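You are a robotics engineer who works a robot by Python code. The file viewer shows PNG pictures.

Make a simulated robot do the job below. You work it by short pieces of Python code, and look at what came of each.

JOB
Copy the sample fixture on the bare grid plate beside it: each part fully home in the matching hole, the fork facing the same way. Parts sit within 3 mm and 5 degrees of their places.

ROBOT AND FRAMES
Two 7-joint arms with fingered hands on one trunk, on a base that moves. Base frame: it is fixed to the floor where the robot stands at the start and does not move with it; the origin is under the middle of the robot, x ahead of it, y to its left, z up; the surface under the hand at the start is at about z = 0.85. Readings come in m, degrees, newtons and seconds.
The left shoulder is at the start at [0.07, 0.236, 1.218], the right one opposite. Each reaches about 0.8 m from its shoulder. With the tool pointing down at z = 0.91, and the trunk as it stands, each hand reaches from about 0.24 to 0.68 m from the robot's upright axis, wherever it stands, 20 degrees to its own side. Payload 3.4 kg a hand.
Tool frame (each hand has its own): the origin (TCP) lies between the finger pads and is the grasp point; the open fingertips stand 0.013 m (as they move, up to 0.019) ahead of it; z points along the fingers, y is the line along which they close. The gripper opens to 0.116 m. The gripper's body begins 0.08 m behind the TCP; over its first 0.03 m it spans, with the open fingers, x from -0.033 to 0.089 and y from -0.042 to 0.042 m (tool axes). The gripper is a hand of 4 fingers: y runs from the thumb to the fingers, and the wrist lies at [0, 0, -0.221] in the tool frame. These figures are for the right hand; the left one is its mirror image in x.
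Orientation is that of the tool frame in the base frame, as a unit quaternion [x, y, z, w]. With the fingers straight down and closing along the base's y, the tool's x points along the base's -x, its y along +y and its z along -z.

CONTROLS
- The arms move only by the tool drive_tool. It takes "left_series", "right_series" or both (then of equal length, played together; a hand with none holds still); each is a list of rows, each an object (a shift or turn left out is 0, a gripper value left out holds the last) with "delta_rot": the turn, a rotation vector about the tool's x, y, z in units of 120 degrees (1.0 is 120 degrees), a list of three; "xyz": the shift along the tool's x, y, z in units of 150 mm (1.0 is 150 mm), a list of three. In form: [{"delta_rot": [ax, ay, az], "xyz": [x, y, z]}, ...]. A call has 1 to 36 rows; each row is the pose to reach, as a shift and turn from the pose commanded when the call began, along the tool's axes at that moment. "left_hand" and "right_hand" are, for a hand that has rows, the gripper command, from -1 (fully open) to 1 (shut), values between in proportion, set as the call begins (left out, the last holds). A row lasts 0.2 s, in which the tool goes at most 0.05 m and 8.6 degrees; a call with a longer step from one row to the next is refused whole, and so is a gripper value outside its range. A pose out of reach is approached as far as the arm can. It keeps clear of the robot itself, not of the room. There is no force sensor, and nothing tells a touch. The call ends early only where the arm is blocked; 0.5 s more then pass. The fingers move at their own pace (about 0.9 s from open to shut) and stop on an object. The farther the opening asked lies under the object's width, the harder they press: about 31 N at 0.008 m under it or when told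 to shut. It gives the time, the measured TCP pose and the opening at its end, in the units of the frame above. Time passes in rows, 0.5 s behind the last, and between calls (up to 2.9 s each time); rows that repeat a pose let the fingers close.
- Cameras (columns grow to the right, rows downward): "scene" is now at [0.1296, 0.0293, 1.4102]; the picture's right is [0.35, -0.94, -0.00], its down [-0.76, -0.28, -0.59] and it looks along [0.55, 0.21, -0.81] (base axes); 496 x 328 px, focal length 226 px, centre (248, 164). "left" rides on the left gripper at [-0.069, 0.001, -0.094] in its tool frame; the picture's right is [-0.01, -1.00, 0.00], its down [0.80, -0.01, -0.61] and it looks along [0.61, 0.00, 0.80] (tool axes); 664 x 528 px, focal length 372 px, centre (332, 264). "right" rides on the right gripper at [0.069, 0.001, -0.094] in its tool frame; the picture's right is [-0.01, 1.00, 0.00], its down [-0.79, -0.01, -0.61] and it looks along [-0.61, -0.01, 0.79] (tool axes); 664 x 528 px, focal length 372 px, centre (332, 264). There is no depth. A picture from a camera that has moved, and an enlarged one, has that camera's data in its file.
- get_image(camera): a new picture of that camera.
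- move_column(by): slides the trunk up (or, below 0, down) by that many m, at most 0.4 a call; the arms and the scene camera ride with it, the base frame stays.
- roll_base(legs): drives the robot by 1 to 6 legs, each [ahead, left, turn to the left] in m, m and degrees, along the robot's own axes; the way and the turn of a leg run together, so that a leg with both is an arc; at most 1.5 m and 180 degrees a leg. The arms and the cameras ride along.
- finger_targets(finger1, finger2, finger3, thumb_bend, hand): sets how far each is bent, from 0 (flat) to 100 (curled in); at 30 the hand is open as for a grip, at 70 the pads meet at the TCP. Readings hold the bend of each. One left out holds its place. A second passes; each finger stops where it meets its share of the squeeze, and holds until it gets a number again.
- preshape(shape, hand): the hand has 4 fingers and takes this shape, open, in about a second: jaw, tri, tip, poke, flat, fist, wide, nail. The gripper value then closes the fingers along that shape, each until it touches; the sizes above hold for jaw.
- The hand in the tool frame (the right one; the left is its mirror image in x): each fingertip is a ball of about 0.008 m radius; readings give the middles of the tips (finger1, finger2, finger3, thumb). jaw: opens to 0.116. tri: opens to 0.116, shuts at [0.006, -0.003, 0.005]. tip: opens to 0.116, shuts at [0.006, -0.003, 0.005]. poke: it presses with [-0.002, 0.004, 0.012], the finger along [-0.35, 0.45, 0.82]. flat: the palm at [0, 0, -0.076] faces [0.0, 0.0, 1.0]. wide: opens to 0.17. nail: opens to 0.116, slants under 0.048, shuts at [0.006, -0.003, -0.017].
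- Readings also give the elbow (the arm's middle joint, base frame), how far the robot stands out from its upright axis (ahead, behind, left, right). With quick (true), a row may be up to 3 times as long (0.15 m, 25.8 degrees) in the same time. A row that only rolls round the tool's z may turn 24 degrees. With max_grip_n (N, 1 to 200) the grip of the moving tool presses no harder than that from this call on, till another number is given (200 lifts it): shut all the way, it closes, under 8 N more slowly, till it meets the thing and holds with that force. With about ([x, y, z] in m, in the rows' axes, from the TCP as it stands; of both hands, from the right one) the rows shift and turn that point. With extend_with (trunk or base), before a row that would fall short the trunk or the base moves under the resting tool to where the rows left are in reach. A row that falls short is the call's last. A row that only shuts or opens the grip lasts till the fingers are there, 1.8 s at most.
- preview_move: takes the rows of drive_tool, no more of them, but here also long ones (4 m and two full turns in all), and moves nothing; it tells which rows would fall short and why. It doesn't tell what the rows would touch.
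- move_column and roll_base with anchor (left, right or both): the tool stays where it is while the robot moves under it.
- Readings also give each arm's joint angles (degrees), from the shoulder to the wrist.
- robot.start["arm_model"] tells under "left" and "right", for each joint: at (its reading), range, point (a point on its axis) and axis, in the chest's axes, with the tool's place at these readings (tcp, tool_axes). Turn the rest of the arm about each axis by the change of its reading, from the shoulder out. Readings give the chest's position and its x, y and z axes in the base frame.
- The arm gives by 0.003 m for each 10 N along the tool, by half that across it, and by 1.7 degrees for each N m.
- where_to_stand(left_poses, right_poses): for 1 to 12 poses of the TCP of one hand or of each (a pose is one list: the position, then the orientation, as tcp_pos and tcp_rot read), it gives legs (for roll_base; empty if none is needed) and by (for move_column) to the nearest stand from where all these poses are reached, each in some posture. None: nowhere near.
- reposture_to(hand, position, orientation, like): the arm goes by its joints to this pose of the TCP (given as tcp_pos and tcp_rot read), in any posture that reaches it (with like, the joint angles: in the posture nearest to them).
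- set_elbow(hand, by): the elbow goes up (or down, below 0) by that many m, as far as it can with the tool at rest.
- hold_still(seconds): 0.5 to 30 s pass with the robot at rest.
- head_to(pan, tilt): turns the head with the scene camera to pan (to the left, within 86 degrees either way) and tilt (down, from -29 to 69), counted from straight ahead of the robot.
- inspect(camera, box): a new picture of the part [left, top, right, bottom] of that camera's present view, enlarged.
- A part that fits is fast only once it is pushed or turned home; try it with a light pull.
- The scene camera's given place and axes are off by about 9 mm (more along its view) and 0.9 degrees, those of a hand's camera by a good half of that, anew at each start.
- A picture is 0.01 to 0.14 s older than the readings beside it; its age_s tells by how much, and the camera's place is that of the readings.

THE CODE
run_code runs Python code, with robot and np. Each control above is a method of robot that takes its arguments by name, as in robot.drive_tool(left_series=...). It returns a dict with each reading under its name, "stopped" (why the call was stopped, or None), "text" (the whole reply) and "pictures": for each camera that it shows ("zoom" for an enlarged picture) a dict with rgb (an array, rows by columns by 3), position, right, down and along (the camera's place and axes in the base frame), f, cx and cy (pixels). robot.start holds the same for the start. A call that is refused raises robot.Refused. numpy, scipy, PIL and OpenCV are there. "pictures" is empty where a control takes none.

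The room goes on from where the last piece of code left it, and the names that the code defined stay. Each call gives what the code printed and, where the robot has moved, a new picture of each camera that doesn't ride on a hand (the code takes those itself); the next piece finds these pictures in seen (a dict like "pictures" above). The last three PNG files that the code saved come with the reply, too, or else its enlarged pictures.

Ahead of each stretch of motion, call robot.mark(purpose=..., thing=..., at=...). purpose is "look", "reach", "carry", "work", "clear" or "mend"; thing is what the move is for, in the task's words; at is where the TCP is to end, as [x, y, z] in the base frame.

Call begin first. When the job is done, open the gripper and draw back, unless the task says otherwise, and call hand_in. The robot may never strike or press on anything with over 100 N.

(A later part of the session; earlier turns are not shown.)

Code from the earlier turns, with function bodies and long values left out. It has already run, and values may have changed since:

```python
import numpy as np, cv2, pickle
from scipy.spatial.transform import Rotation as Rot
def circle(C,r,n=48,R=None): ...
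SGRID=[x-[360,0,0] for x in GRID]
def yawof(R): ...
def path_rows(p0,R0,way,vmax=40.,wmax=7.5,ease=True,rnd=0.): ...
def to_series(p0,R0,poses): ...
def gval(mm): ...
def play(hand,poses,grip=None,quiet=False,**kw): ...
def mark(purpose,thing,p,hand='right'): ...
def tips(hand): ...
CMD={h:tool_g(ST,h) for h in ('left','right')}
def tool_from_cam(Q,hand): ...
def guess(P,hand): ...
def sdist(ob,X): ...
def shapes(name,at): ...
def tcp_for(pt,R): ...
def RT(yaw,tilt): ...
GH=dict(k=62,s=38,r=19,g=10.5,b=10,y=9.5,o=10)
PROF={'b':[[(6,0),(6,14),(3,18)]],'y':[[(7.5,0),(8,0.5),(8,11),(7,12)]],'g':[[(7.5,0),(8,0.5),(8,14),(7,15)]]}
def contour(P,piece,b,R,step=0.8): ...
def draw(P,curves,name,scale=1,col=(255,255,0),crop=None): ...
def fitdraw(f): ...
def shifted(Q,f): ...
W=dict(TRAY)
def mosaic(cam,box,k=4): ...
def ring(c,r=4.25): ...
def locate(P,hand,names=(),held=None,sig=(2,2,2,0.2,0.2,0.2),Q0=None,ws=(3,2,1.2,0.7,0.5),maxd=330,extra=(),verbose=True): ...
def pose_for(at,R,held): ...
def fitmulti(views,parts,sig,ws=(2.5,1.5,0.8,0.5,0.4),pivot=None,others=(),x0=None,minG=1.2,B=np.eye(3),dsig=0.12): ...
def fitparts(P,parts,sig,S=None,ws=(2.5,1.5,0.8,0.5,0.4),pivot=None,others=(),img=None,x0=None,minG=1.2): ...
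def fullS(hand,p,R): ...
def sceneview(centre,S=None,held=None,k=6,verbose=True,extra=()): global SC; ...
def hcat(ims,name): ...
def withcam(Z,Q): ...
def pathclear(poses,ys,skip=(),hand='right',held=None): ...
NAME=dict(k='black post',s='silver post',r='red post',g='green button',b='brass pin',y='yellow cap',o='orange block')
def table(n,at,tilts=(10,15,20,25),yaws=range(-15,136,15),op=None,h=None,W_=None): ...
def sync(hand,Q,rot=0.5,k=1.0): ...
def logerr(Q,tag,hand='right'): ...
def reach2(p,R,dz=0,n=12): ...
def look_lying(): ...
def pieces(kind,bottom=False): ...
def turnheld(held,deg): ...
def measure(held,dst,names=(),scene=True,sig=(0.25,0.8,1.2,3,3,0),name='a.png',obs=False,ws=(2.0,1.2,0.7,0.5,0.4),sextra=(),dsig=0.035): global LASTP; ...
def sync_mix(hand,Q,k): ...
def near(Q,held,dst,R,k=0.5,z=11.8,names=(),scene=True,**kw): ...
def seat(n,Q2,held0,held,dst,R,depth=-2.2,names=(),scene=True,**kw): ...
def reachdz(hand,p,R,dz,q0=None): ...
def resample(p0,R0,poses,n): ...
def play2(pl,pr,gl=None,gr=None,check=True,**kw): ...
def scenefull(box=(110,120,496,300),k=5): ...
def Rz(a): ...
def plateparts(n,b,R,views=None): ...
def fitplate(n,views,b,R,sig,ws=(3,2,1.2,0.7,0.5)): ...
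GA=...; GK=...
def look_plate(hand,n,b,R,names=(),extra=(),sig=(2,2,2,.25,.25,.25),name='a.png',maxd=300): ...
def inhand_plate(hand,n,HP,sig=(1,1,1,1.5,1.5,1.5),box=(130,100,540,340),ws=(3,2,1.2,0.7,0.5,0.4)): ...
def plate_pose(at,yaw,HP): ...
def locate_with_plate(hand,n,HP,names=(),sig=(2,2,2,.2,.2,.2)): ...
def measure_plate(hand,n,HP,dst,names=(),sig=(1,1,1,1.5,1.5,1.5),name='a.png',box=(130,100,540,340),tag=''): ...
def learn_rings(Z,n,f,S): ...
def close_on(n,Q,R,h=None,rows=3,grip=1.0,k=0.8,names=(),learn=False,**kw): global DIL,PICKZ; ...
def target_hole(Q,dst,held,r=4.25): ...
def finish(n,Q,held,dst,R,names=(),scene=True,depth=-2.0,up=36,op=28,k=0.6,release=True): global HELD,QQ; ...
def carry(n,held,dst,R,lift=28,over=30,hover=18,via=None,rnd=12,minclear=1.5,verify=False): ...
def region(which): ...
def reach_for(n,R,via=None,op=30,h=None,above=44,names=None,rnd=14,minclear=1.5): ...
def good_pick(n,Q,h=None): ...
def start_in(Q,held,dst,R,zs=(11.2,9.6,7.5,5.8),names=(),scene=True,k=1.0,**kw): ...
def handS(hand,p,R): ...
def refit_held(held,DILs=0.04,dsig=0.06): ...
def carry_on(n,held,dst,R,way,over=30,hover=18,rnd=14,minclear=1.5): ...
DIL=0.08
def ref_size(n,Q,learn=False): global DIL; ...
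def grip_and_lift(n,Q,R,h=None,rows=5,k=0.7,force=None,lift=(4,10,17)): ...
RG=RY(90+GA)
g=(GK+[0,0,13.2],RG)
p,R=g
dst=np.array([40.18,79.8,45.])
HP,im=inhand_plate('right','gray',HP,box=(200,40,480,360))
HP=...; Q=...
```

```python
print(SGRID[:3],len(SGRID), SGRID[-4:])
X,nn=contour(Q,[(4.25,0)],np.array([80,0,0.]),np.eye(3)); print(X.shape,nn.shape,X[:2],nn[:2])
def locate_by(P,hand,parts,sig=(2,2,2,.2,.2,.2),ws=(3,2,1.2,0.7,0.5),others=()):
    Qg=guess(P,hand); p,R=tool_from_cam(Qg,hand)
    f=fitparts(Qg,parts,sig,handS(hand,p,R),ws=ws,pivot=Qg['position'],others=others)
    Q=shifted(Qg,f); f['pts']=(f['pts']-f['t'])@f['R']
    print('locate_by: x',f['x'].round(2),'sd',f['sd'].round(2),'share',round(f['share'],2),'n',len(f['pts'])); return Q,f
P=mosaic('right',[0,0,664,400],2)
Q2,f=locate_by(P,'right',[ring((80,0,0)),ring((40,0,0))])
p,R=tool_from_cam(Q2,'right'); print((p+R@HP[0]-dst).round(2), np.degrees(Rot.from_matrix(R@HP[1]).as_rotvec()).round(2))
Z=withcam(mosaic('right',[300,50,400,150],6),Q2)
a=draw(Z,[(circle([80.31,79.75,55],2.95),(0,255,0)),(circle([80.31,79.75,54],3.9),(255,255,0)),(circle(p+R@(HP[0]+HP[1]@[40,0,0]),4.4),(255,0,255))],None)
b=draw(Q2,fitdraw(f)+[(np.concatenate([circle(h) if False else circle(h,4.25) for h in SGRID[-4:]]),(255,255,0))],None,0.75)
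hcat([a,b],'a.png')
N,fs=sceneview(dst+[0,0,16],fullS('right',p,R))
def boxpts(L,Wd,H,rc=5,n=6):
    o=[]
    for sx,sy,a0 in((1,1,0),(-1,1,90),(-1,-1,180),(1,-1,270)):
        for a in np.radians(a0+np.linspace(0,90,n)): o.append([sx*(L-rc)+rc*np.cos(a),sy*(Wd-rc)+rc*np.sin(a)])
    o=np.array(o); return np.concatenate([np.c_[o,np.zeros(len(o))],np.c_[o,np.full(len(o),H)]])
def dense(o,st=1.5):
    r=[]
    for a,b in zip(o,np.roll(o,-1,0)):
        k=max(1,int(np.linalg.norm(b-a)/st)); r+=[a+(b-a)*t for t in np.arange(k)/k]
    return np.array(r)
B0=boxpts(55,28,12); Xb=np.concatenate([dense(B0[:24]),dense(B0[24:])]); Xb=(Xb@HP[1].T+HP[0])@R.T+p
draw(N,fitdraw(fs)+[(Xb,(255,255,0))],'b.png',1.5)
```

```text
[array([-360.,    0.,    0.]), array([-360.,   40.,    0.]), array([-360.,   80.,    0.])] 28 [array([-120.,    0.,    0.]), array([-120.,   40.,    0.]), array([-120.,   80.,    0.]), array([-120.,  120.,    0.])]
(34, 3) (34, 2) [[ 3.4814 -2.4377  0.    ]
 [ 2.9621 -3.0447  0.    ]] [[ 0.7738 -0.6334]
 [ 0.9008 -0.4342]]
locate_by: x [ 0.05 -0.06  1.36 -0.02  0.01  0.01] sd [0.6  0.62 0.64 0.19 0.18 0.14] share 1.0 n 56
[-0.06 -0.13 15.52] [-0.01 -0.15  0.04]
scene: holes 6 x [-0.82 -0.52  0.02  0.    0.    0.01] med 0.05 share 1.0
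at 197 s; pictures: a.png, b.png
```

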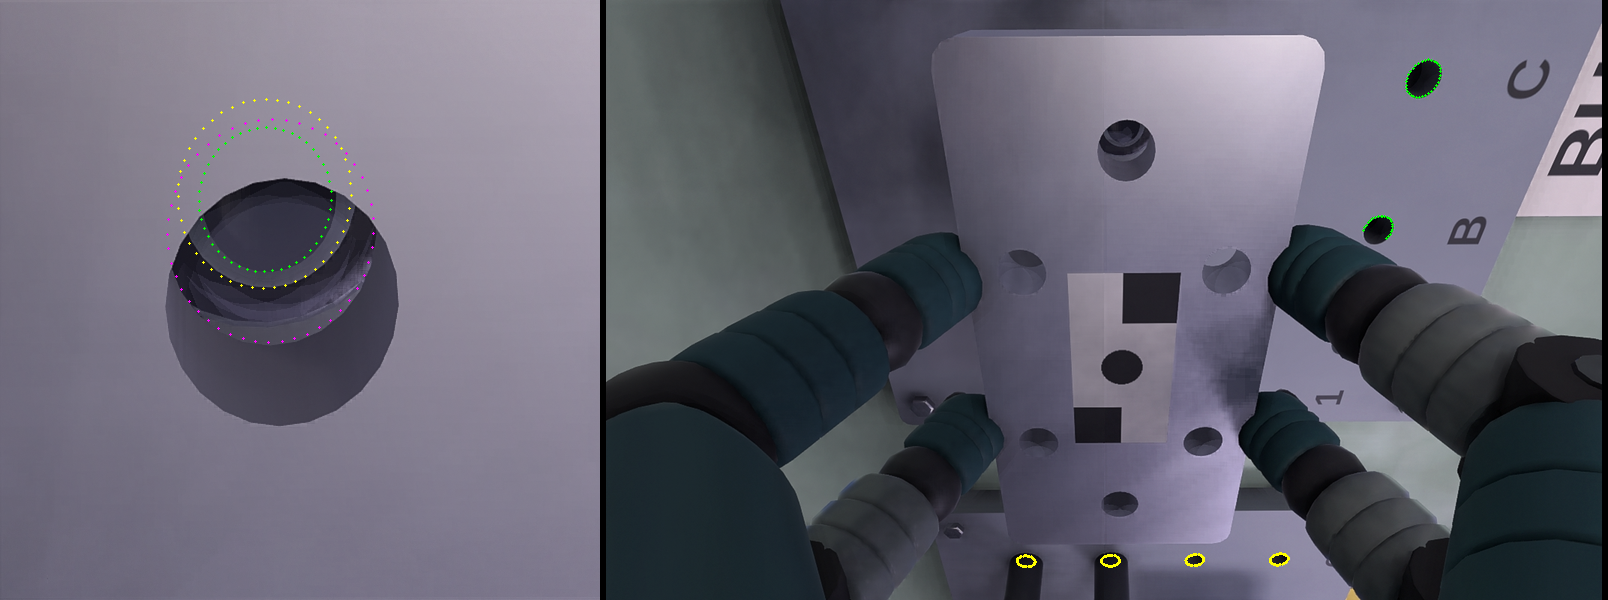

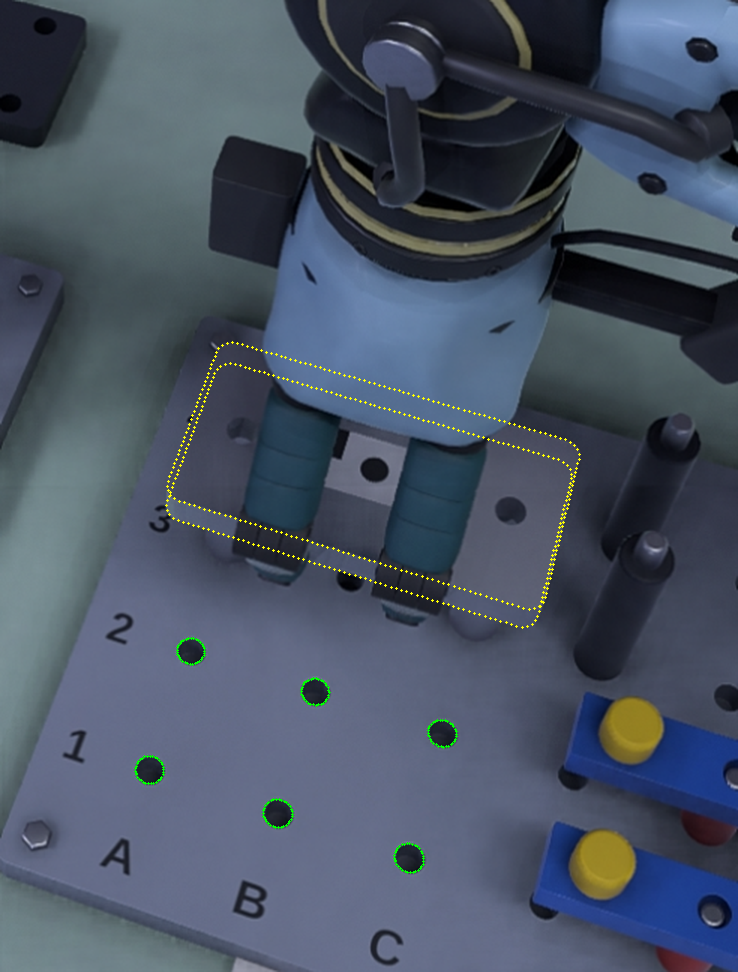

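```python
def measure_gray(HP,tag,name='a.png'):
    HP,im=inhand_plate('right','gray',HP,box=(200,40,480,360),sig=(.5,.5,1,1.5,1.5,1))
    P=mosaic('right',[0,0,664,400],2); Q,f=locate_by(P,'right',[ring((80,0,0)),ring((40,0,0))]); p,R=tool_from_cam(Q,'right')
    b=p+R@HP[0]; Rp=R@HP[1]; logerr(Q,tag)
    offs=np.array([(b+Rp@[x,0,0])-(dst+[x,0,0]) for x in(-40,40)]); print('plate off',(b-dst).round(2),'rot',np.degrees(Rot.from_matrix(Rp).as_rotvec()).round(2),'holes',offs.round(2).tolist())
    Z=withcam(mosaic('right',[300,50,400,150],6),Q)
    a=draw(Z,[(circle([80.31,79.75,55],2.95),(0,255,0)),(circle([80.31,79.75,54],3.9),(255,255,0))],None)
    hcat([a,draw(Q,fitdraw(f),None,0.75)],name); return Q,HP,offs
sync('right',Q2,k=0.6)
play('right',[plate_pose(dst+[0,0,z],0,HP) for z in (13,11.6)],quiet=True)
Q,HP,offs=measure_gray(HP,'gray near')
if np.abs(offs[:,:2]).max()<0.8:
    sync('right',Q,k=0.85)
    play('right',[plate_pose(dst+[0,0,z],0,HP) for z in (11,9.6,7.5,5.8)],quiet=True)
    Q,HP2,offs=measure_gray(HP,'gray in','b.png')
```

```text
in hand [-0.02  1.36 12.94] x [-0.   -0.    0.01  0.01 -0.01  0.  ] sd [0.1  0.04 0.16 0.25 0.18 0.07] dil [0.03] share 0.95
locate_by: x [-0.02  0.68 -0.09  0.02 -0.02 -0.02] sd [0.59 0.61 0.64 0.19 0.18 0.14] share 1.0 n 53
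  err gray near [0.19 0.18 0.44] cum [-0.89  0.19  0.2 ] rot [-0.06 -0.24  0.06]
plate off [ 0.22  0.16 11.95] rot [-0.05 -0.23  0.06] holes [[0.22, 0.12, 11.79], [0.22, 0.2, 12.12]]
in hand [-0.02  1.36 12.94] x [-0. -0.  0.  0.  0.  0.] sd [0.1  0.04 0.16 0.24 0.18 0.06] dil [0.03] share 0.98
locate_by: x [-0.25  0.21  0.77 -0.01 -0.01 -0.04] sd [0.58 0.61 0.66 0.19 0.18 0.16] share 1.0 n 48
  err gray in [ 0.24 -0.54 -0.52] cum [-0.67 -0.38 -0.39] rot [-0.08 -0.34  0.05]
plate off [ 0.29 -0.56  5.17] rot [-0.07 -0.34  0.05] holes [[0.29, -0.6, 4.93], [0.29, -0.53, 5.4]]
at 199 s; pictures: scene, a.png, b.png
```

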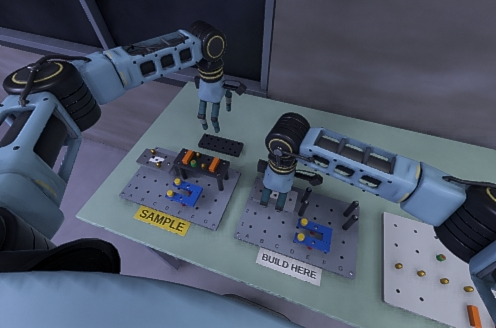

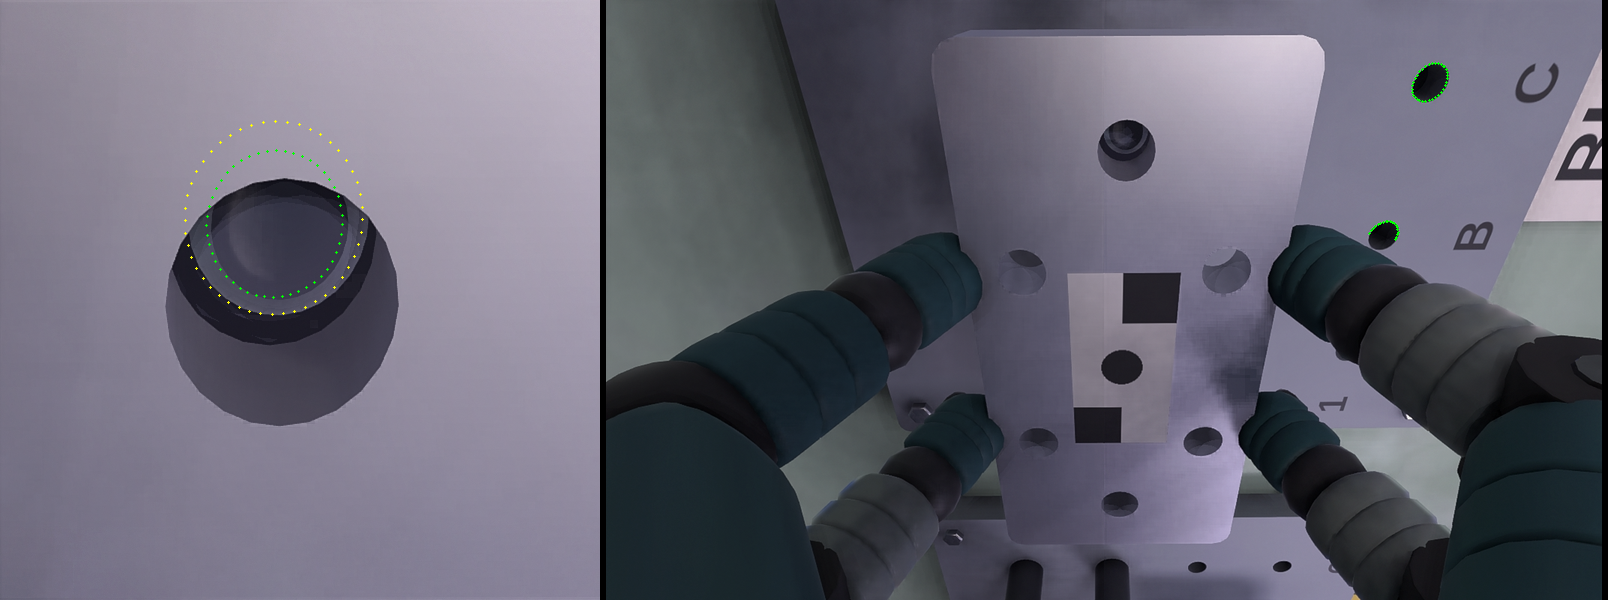

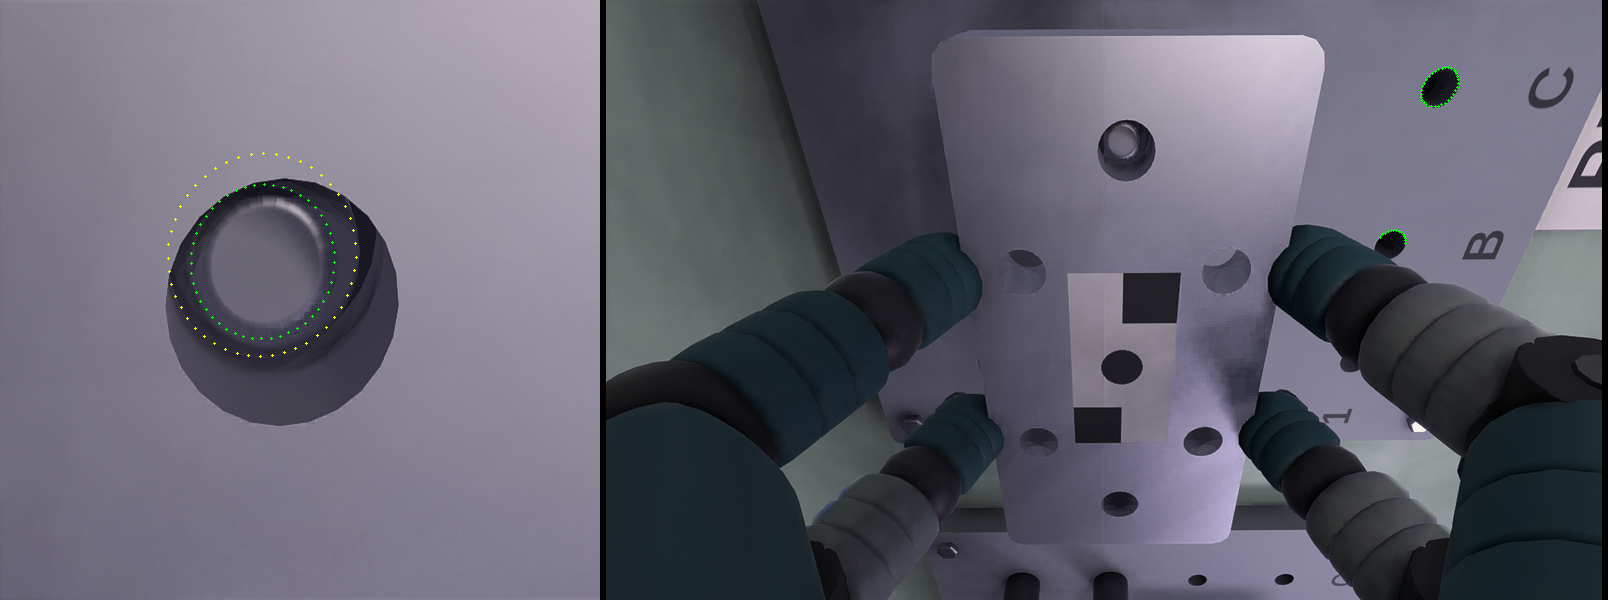

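```python
mark('work','gray plate',plate_pose(dst,0,HP)[0])
e=np.array([0.15,-0.35,0])
play('right',[plate_pose(dst-e+[0,0,z],0,HP) for z in (3,0,-2.5)],quiet=True)
Q,HP3,offs=measure_gray(HP,'gray seat')
```

```text
in hand [-0.03  1.33 12.72] x [-0.   -0.02 -0.22  0.13 -0.13  0.01] sd [0.1  0.04 0.16 0.24 0.18 0.06] dil [0.02] share 0.97
locate_by: x [-1.03  0.67 -0.24  0.02  0.02 -0.01] sd [0.56 0.59 0.64 0.19 0.18 0.16] share 1.0 n 46
  err gray seat [-0.09 -0.57  2.33] cum [-1.01 -0.41  2.47] rot [ 0.01 -0.18  0.07]
plate off [-0.24 -0.21 -0.  ] rot [ 0.14 -0.05  0.06] holes [[-0.23, -0.25, -0.04], [-0.24, -0.17, 0.03]]
at 200 s; pictures: scene, a.png
```

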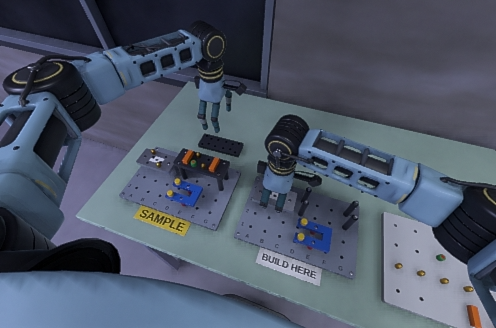

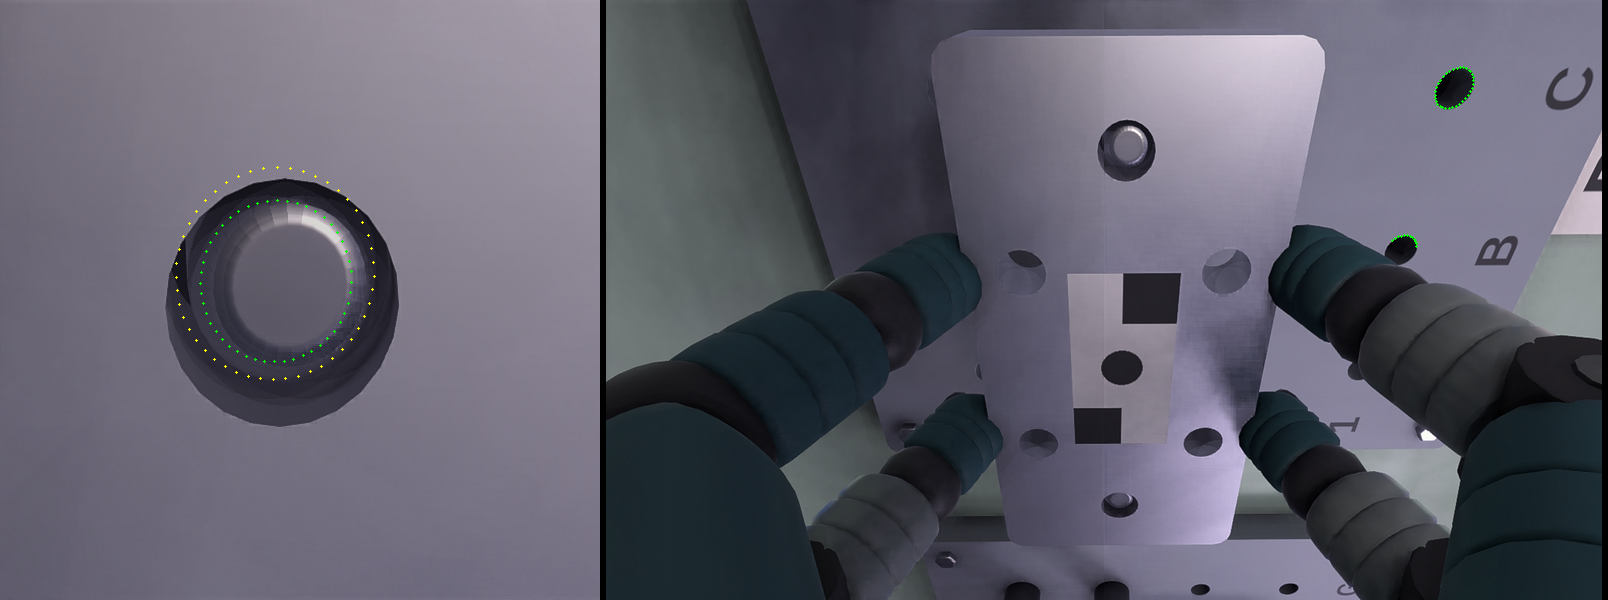

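```python
W['gray']=(40.,80.,45.)
p0,R0=CMD['right']; mark('clear','gray plate',p0+[0,0,55])
play('right',[(p0+[0,0,2],R0)]*2+[(p0+[0,0,18],R0),(p0+[0,0,55],R0)],grip=gval(74))
P=mosaic('right',[0,0,664,400],2); Q,f=locate(P,'right',maxd=400); logerr(Q,'up gray'); p,R=tool_from_cam(Q,'right')
Sg=scenefull()
b,Rp_,g=fitplate('gray',[(Q,handS('right',p,R)),(Sg,fullS('right',p,R))],np.array([40,80,45.]),np.eye(3),(1,1,1,1.5,1.5,1)); print(b.round(2),g['x'].round(2),g['sd'].round(2),[round(v['share'],2) for v in g['V']])
draw(Q,fitdraw(f)+fitdraw(g['V'][0]),'a.png',0.8)
GRAYB,GRAYR=b,Rp_
table('b1',(60,62,57)); W2=dict(W); W2['b1']=(60,62,57); table('b2',(20,98,57),W_=W2)
table('b1',W['b1']); W2=dict(W); W2.pop('b1'); table('b2',W['b2'],W_=W2)
```

```text
right t 201.4 pos [ 38.45  78.35 110.69] rot [-0.38  0.04 90.32] err [-1.57 -3.23  0.26] w 74.7 q [  74    8  -84   91 -106   94   81] stop None
locate: holes 8 x [-0.17  0.89  0.69  0.14 -0.05 -0.04] sd [0.09 0.07 0.13 0.06 0.07 0.05] med 0.03 share 0.99
  err up gray [-0.42 -1.33 -0.35] cum [-1.34 -1.17 -0.21] rot [-0.05 -0.05  0.11]
holes 26 rms 0.106 r 4.162
[39.95 79.99 44.93] [-0.03 -0.01 -0.07 -0.04  0.1  -0.02] [0.07 0.04 0.15 0.31 0.18 0.06] [0.99, 0.87]
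b1  [60, 62, 57]    -15    0   15   30   45   60   75   90  105  120  135
   tilt 10           12*  10    7    5    4    5    8   12   15   18   19 
   tilt 15           14*  10*   7    5    4    5    8   12   15   18   19 
   tilt 20           14*  10*   7    5    4    5    8   12   15   18   19 
   tilt 25           14*  10*   7    5    4    5    8   12   15   18   19 
b2  [20, 98, 57]    -15    0   15   30   45   60   75   90  105  120  135
   tilt 10           14*  10    7    5    4    5    8   12   14   12   10 
   tilt 15           13*  10    7    5    4    5    8   12   15   11   10 
   tilt 20           11*  10    7    5    4    5    8   12   13   10   10 
   tilt 25           10*  10    7    5    4    5    8   12   11    9   10 
b1  [370, 22, 0]    -15    0   15   30   45   60   75   90  105  120  135
   tilt 10           11    7    8   12   19   26   32   37   32   26   19 
   tilt 15           11    7    7   11   17   24   30   36   30   24   17 
   tilt 20           12*   7    6    9   15   22   28   34   28   22   15 
   tilt 25           13*   7*   6*   8   13   20   26   33   26   20   13 
b2  [420, 22, 0]    -15    0   15   30   45   60   75   90  105  120  135
   tilt 10           11    7    8   12   19   26   31   36   32   26   19 
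   tilt 15           11    7    7   11   17   24   29   34   30   24   17 
   tilt 20           12    7    6    9   15   22   27   32   28   22   15 
   tilt 25           13*   7    6    8   13   20   26   29   26   20   13
at 201 s; pictures: scene, a.png
```

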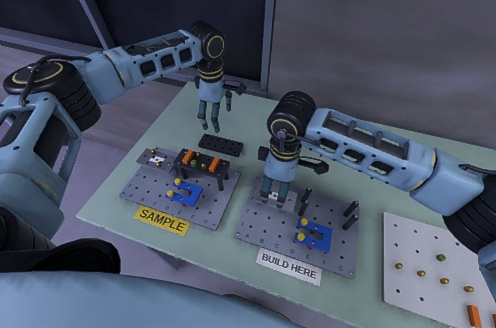

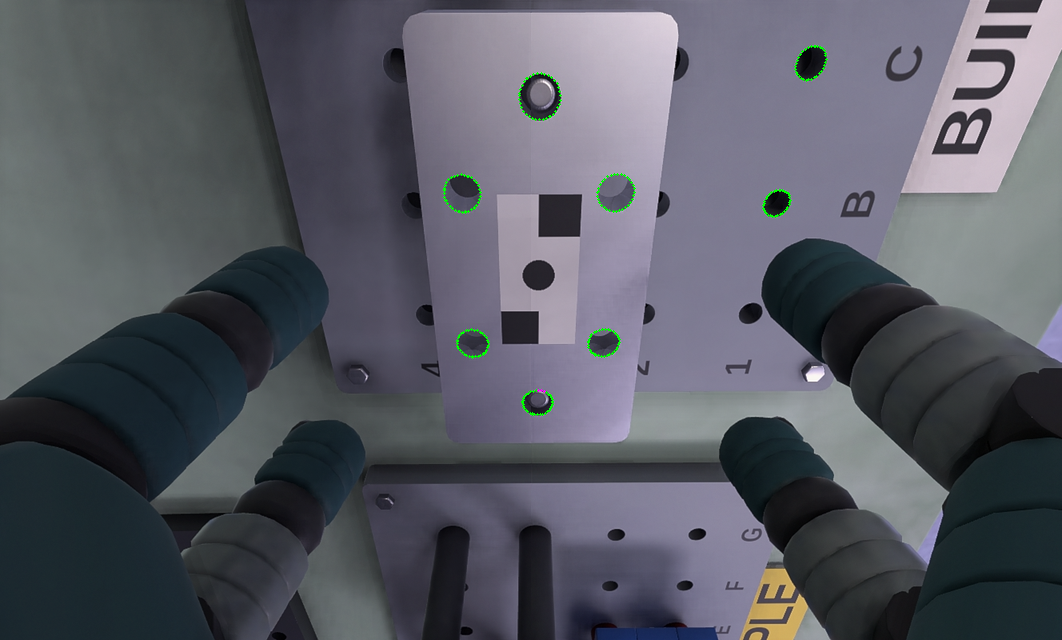

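```python
Rb=RT(90,12)
print(NAME)
PROF['b']=[[(5.7,0),(6,0.3),(6,13.5),(3,18)],[(3,18)]]
Q=reach_for('b1',Rb,via=[(tcp_for((130,50,118),RT(90,6)),RT(90,6)),(tcp_for((300,25,95),Rb),Rb)],names=['b2','g'],above=44,op=28,rnd=25)
print(good_pick('b1',Q))
Z=withcam(mosaic('right',[270,80,400,210],6),Q); b_=np.array(W['b1'],float)
draw(Z,[(np.concatenate([circle(b_+[0,0,h],r) for r,h in ((6,0),(6,13.5),(3,18))]),(0,255,0))],'b.png')
```

```text
{'k': 'black post', 's': 'silver post', 'r': 'red post', 'g': 'green button', 'b': 'brass pin', 'y': 'yellow cap', 'o': 'orange block'}
rows 13 clear (np.float64(8.0), 'b1', 13)
right t 205.1 pos [350.43  23.18  17.79] rot [ 9.36  9.34 89.37] err [-2.02  0.68 -1.05] w 27.8 q [  52   77  -80  121 -103   62   43] stop None
locate: holes 0 x [-0.01  1.77 -0.33  0.01 -0.02  0.01] sd [0.58 0.09 0.8  0.18 0.2  0.2 ] med 0.07 share 0.9
pinch off [-0.3   0.24 10.11] rot err [-0.06 -0.09 -0.26]
  err pick b1 [-0.3   0.24  0.11] cum [-0.6  -0.56  0.81] rot [-0.06 -0.09 -0.26]
True
at 205 s; pictures: scene, a.png, b.png
```

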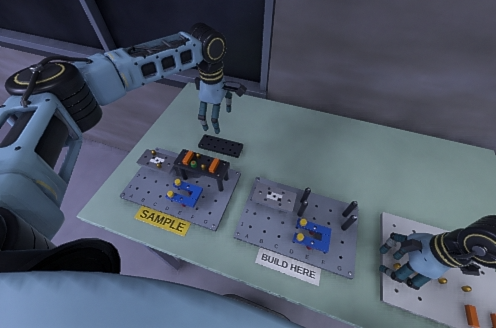

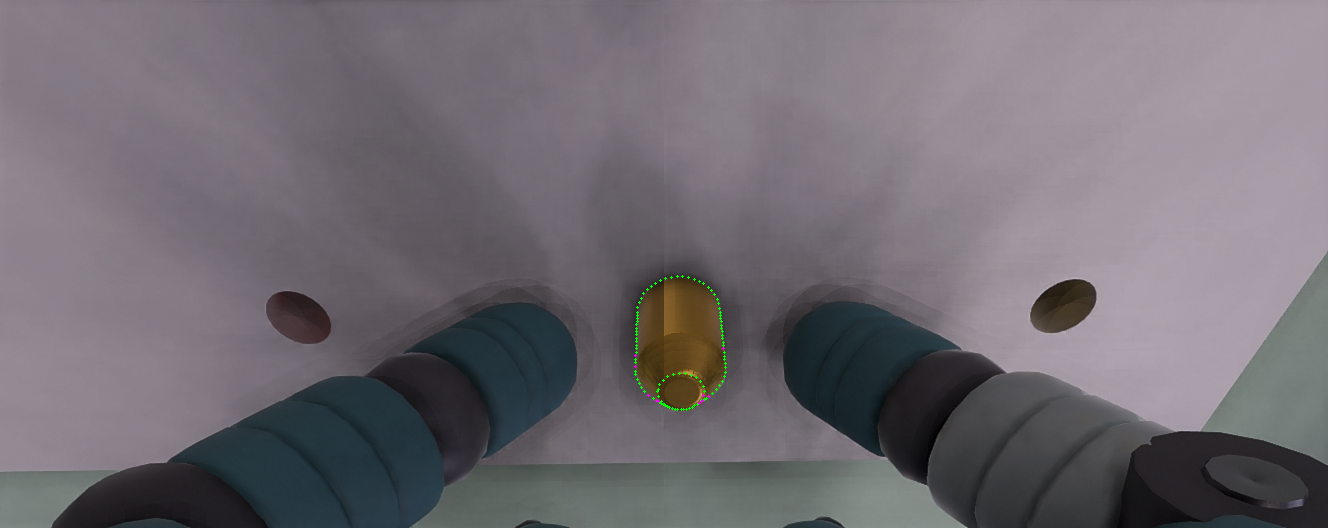

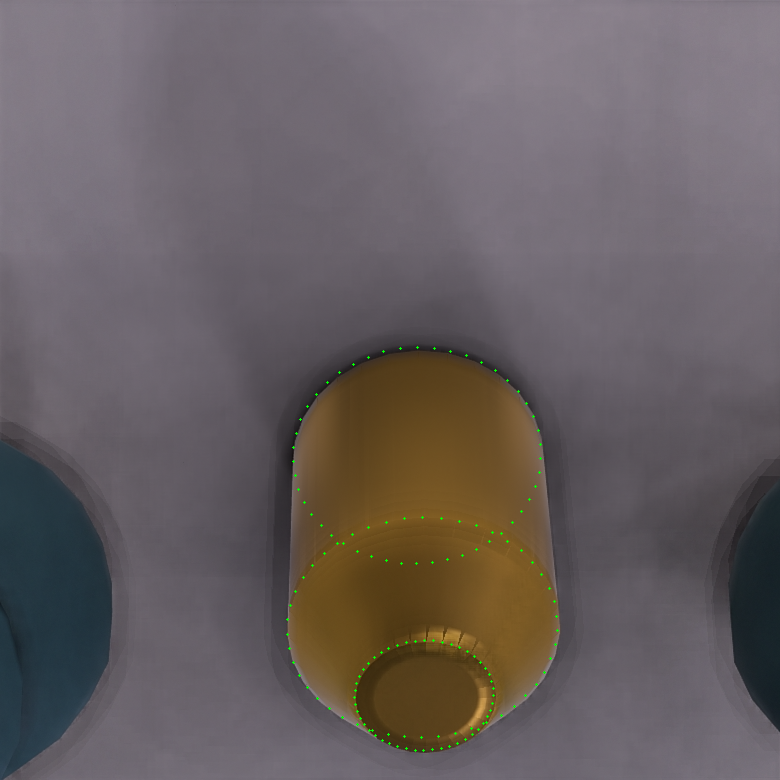

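```python
p,R_=tool_from_cam(Q,'right'); S=handS('right',p,R_)
Z=withcam(mosaic('right',[240,50,430,250],3),Q)
best=[]
for hc in (12,12.5,13,13.5):
  for rt in (2.8,3.0,3.2):
    pc=[[(5.7,0),(6,0.3),(6,hc),(rt+0.3,17.6),(rt-0.3,18)]]
    f=fitmulti([(Z,S)],[(pc,b_,np.eye(3))],(0.3,0.3,0.1,0.2,0.2,0),ws=(1.0,0.7,0.5,0.4),dsig=0.2,minG=0.6)
    best.append((round(f['share'],2),round(f['med'],3),hc,rt,f['dil'].round(2),f['x'].round(2)))
for r in best: print(r)
Z6=withcam(mosaic('right',[305,130,375,212],6),Q); im=Z6['rgb'].astype(float); im=np.clip((im-20)*2,0,255).astype(np.uint8)
from PIL import Image
Image.fromarray(im).resize((840,984),Image.BICUBIC).save('b.png')
```

```text
(0.87, 0.031, 12, 2.8, array([0.06]), array([-0.09, -0.01,  0.01, -0.02, -0.02,  0.  ]))
(0.91, 0.026, 12, 3.0, array([0.04]), array([-0.05, -0.01,  0.  , -0.01,  0.  ,  0.  ]))
(0.9, 0.05, 12, 3.2, array([0.01]), array([ 0.02,  0.  , -0.  , -0.03,  0.03,  0.  ]))
(0.91, 0.037, 12.5, 2.8, array([0.08]), array([-0.12, -0.01,  0.01, -0.02, -0.02,  0.  ]))
(0.9, 0.04, 12.5, 3.0, array([0.04]), array([-0.04,  0.  ,  0.  , -0.03,  0.  ,  0.  ]))
(0.81, 0.052, 12.5, 3.2, array([0.02]), array([ 0.02, -0.  , -0.  , -0.03,  0.02,  0.  ]))
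(0.94, 0.029, 13, 2.8, array([0.05]), array([-0.06, -0.  ,  0.01, -0.03, -0.02,  0.  ]))
(0.94, 0.028, 13, 3.0, array([0.03]), array([-0.02, -0.01,  0.  , -0.02,  0.  ,  0.  ]))
(0.92, 0.049, 13, 3.2, array([0.02]), array([ 0.05,  0.  , -0.01, -0.03,  0.02,  0.  ]))
(0.93, 0.046, 13.5, 2.8, array([0.02]), array([-0.02, -0.  ,  0.  , -0.04, -0.01,  0.  ]))
(0.89, 0.056, 13.5, 3.0, array([0.01]), array([ 0.04, -0.  , -0.  , -0.03,  0.  ,  0.  ]))
(0.9, 0.058, 13.5, 3.2, array([0.]), array([ 0.14,  0.01, -0.01, -0.03,  0.02,  0.  ]))
at 205 s; pictures: b.png
```

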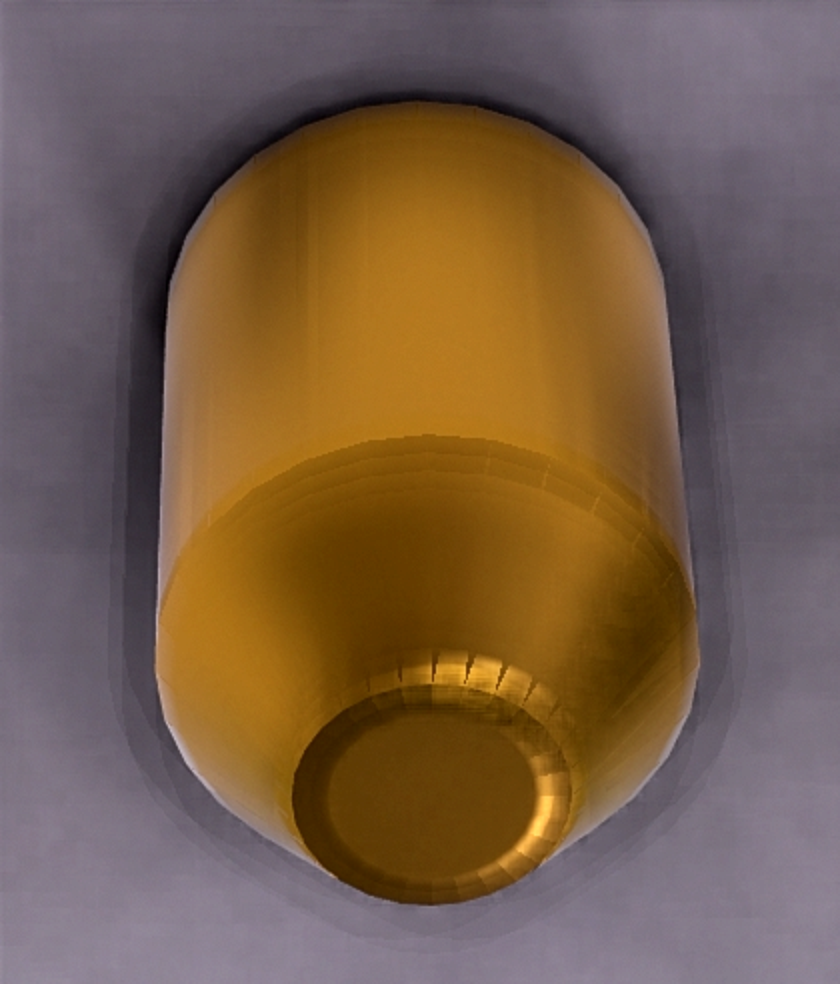

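```python
PROF['b']=[[(5.7,0),(6,0.3),(6,13),(3.0,17.9)],[(3,18)]]
im=ref_size('b1',Q,learn=True); print(PROF['b']); hcat([im],'b.png')
GH['b']=9
HELD=grip_and_lift('b1',Q,Rb,force=20)
```

```text
ring [(3, 18)] dz 0.02 dr [-0.01] share 0.88
reference: x [-0.04 -0.    0.01 -0.03 -0.01  0.  ] dil 0.039 share 0.91
[[(5.7, 0), (6, 0.3), (6, 13), (3.0, 17.9)], [(np.float64(2.9532210902722618), np.float64(18.02097578884506))]]
tips [[19.5, 12.2, 4.1], [19.2, -9.1, 4.3]] gap 5.3
refit share 0.94 axis [-10.5   2.7] pinch in part [-1.96  1.78  9.32] dil [0.05]
at 208 s; pictures: scene, b.png, c.png
```

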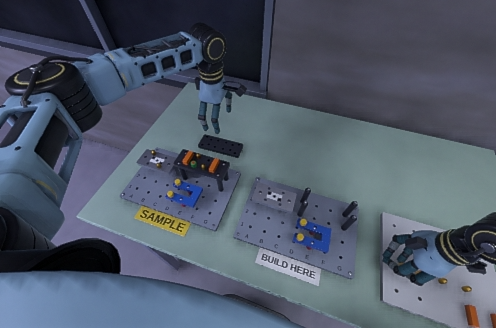

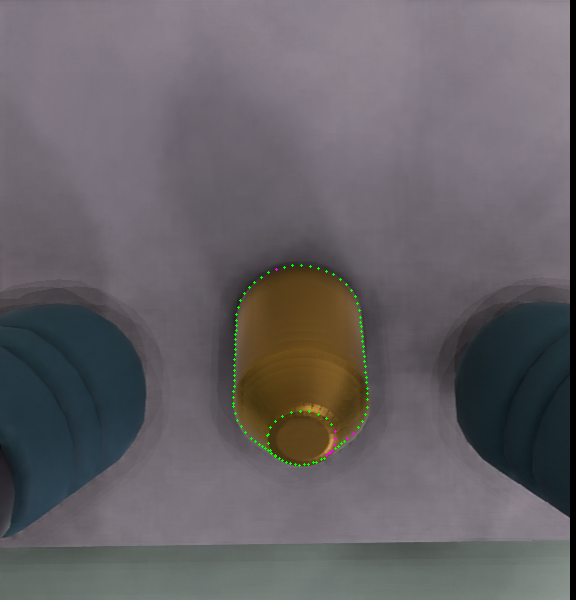

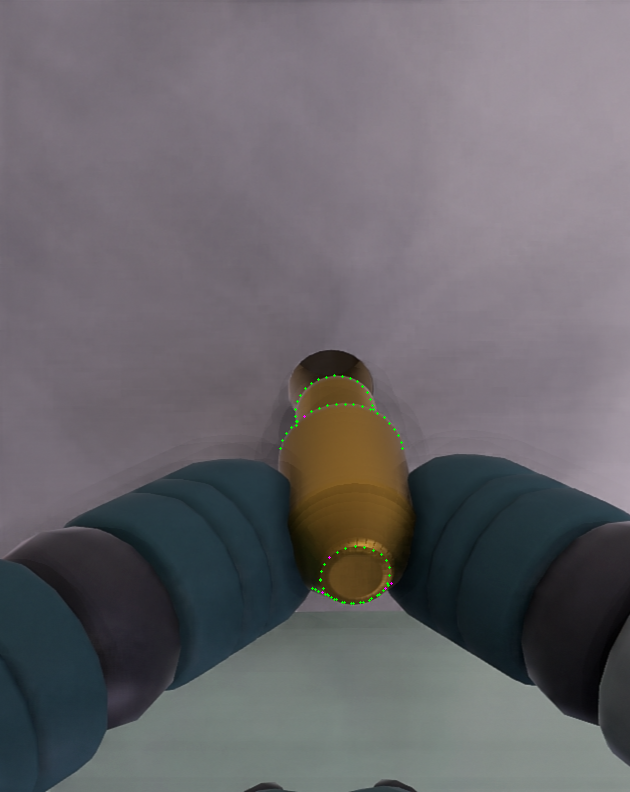

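```python
HELD,sh=refit_held(HELD,DIL,0.04)
region('plate')
dst=GRAYB+GRAYR@[20,-18,12]; print(dst)
way=[pose_for((350,22,62),Rb,HELD),pose_for((200,30,100),Rb,HELD),pose_for((75,55,100),Rb,HELD)]
if carry_on('b1',HELD,dst,Rb,way,over=32,hover=18,rnd=20):
    Q,HELD=measure(HELD,dst,sig=(0.5,0.8,1,2,2,0)); logerr(Q,'hover b1')
    dst2=target_hole(Q,dst,HELD); print(dst2)
```

```text
refit share 0.96 axis [-10.4   2.6] pinch in part [-2.13  1.75  9.07] dil [0.05]
[59.9701 61.9905 56.9054]
rows 11 clear (np.float64(7.9), 'gray/held', 11)
right t 211.2 pos [40.83 61.02 93.29] rot [ 6.35  9.93 89.51] err [ 0.75 -3.13  0.95] w 3.9 q [  69   17  -83  100 -106   84   80] stop None
locate: holes 5 x [ 0.44 -0.16  0.45  0.19 -0.03 -0.  ] sd [0.11 0.08 0.19 0.08 0.11 0.08] med 0.03 share 0.94
scene: holes 11 x [-0.95 -0.4   0.21  0.    0.    0.04] med 0.06 share 0.93
held: x [-0.21 -0.32 -0.2   0.66  0.    0.  ] sd [0.35 0.08 0.52 0.33 0.55 0.  ] dil [ 0.05 -0.03] share [0.9, 0] pinch in part [-2.34  1.42  9.29]
base [ 0.96 -0.92 17.8 ] tip [ 0.94 -1.03  7.8 ] lean deg [0.11 0.63]
  err hover b1 [ 0.76 -1.15 -0.  ] cum [-0.34 -1.05 -0.  ] rot [0.03 0.11 0.17]
hole seen 23 of 33 pts, off [0.01 0.  ] share 0.96
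[59.9792 61.9935 56.9054]
at 211 s; pictures: scene, c.png, a.png
```

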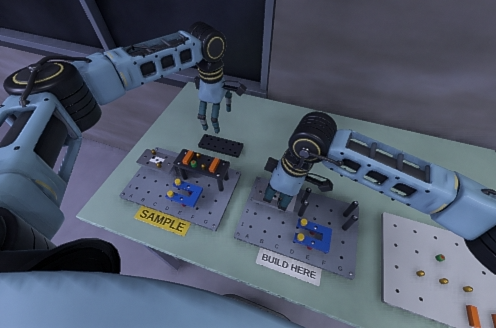

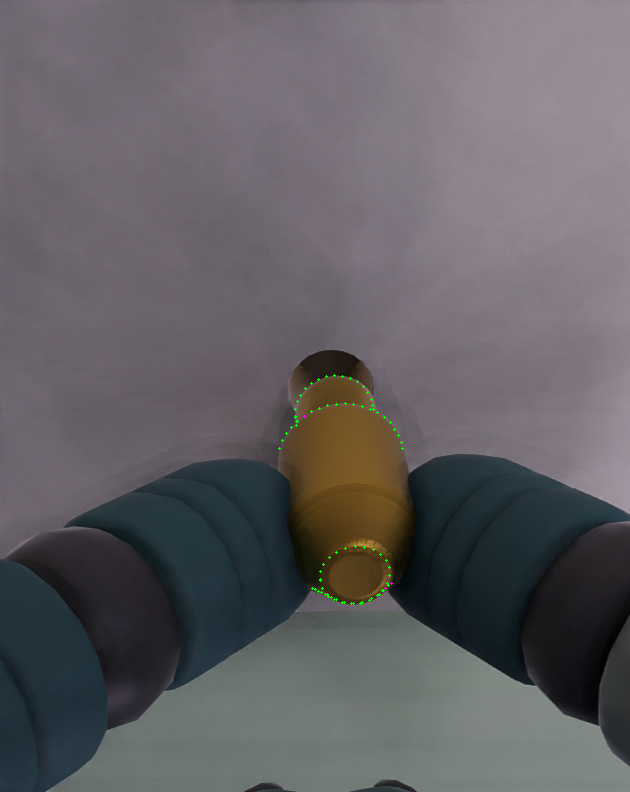

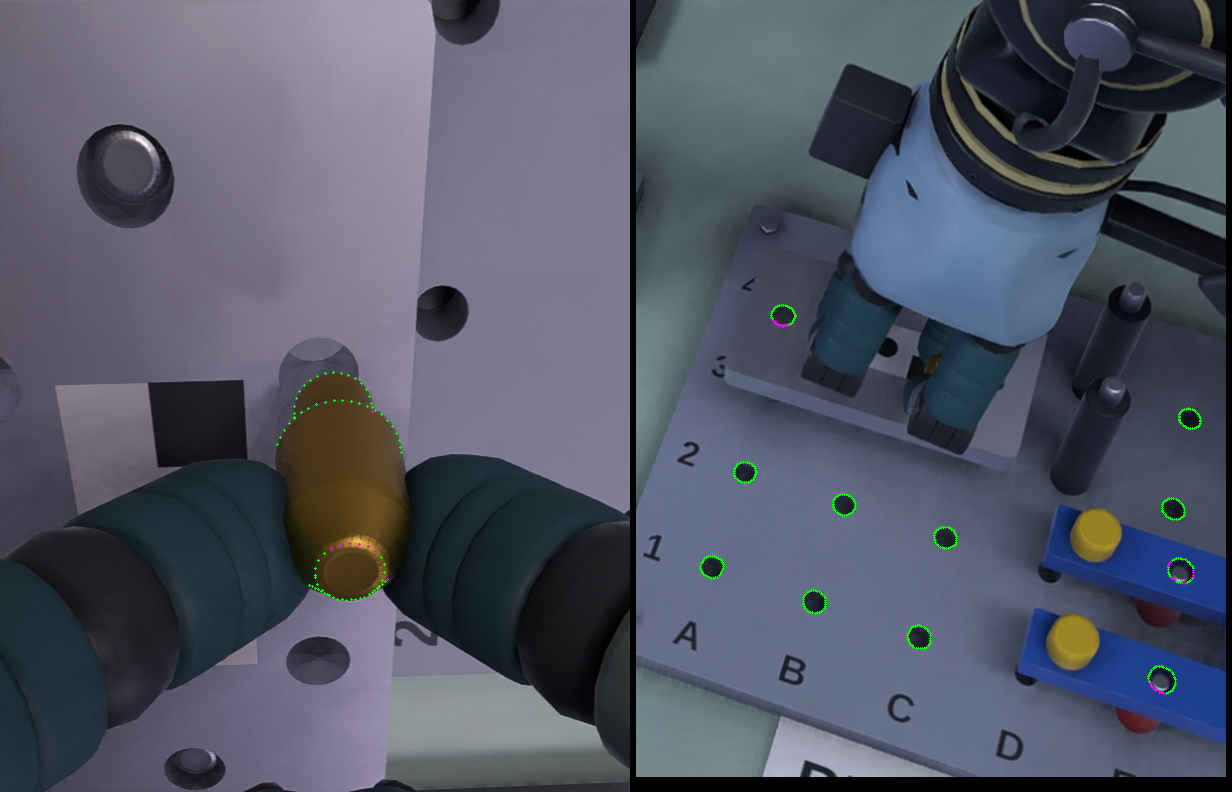

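```python
ok=finish('b1',Q,HELD,dst2,Rb,depth=-1.0,k=0.7,op=26,up=46); print(ok)
```

```text
locate: holes 5 x [-0.36  0.6   0.3   0.19 -0.01 -0.07] sd [0.11 0.07 0.18 0.08 0.12 0.09] med 0.04 share 0.94
scene: holes 11 x [-0.95 -0.42  0.24  0.    0.    0.04] med 0.06 share 0.92
held: x [-0.03 -0.01  0.01  0.04 -0.02  0.  ] sd [0.19 0.07 0.29 0.32 0.47 0.  ] dil [ 0.05 -0.03] share [0.89, 0] pinch in part [-2.37  1.41  9.27]
base [ 0.05 -0.33 11.6 ] tip [ 0.01 -0.39  1.6 ] lean deg [0.24 0.31]
  err near [ 0.06 -0.3  -0.21] cum [-0.5  -1.   -0.21] rot [-0.27  0.22  0.18]
locate: holes 5 x [ 0.62  0.71  0.87 -0.1  -0.02  0.02] sd [0.1  0.07 0.17 0.08 0.12 0.09] med 0.04 share 0.97
scene: holes 11 x [-0.87 -0.41  0.25 -0.02  0.03  0.04] med 0.07 share 0.94
held: x [-0.02  0.04  0.09  0.57 -1.08  0.  ] sd [0.2  0.07 0.3  0.38 0.64 0.  ] dil [ 0.05 -0.03] share [0.74, 0] pinch in part [-2.39  1.46  9.16]
base [-0.57  0.12  6.48] tip [-0.75  0.12 -3.52] lean deg [0.99 0.05]
  err in [-0.44  0.17  0.6 ] cum [-0.95 -0.79  0.42] rot [ 0.52 -0.09  0.07]
IN True
locate: holes 2 x [ 0.93  0.2  -0.01  0.02 -0.01 -0.01] sd [0.21 0.13 0.5  0.17 0.16 0.13] med 0.01 share 0.94
scene: holes 10 x [-0.78 -0.33  0.27 -0.02  0.02  0.04] med 0.08 share 0.87
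held: x [-0.03 -0.1  -0.06 -0.47  0.77  0.  ] sd [0.2  0.08 0.33 0.46 0.75 0.  ] dil [ 0.04 -0.03] share [0.72, 0] pinch in part [-2.42  1.36  9.24]
base [-0.22  0.2  -0.18] tip [ -0.25   0.26 -10.18] lean deg [ 0.14 -0.36]
  err seat [-0.52  0.18  0.8 ] cum [-1.03 -0.77  0.62] rot [ 0.47 -0.17  0.18]
SEATED True
right t 215.5 pos [ 39.61  62.42 121.29] rot [ 7.03  9.09 89.69] err [-0.51 -1.19  1.75] w 27.3 q [  71   16  -81  101 -104   87   82] stop None
locate: holes 7 x [-0.15  0.75  0.66 -0.06  0.16  0.11] sd [0.11 0.1  0.18 0.06 0.08 0.06] med 0.06 share 0.95
scene: holes 10 x [-0.94 -0.4   0.22 -0.01  0.01  0.04] med 0.06 share 0.94
placed b1 x [ 0.08  0.16 -0.12  0.23 -0.59  0.  ] sd [0.18 0.07 0.51 0.43 0.7  0.  ] share [0.82, 0.0]
  err up [-0.02  0.36  2.23] cum [-0.53 -0.6   2.05] rot [ 0.5  -0.38 -0.07]
True
at 216 s; pictures: scene, a.png, b.png
```

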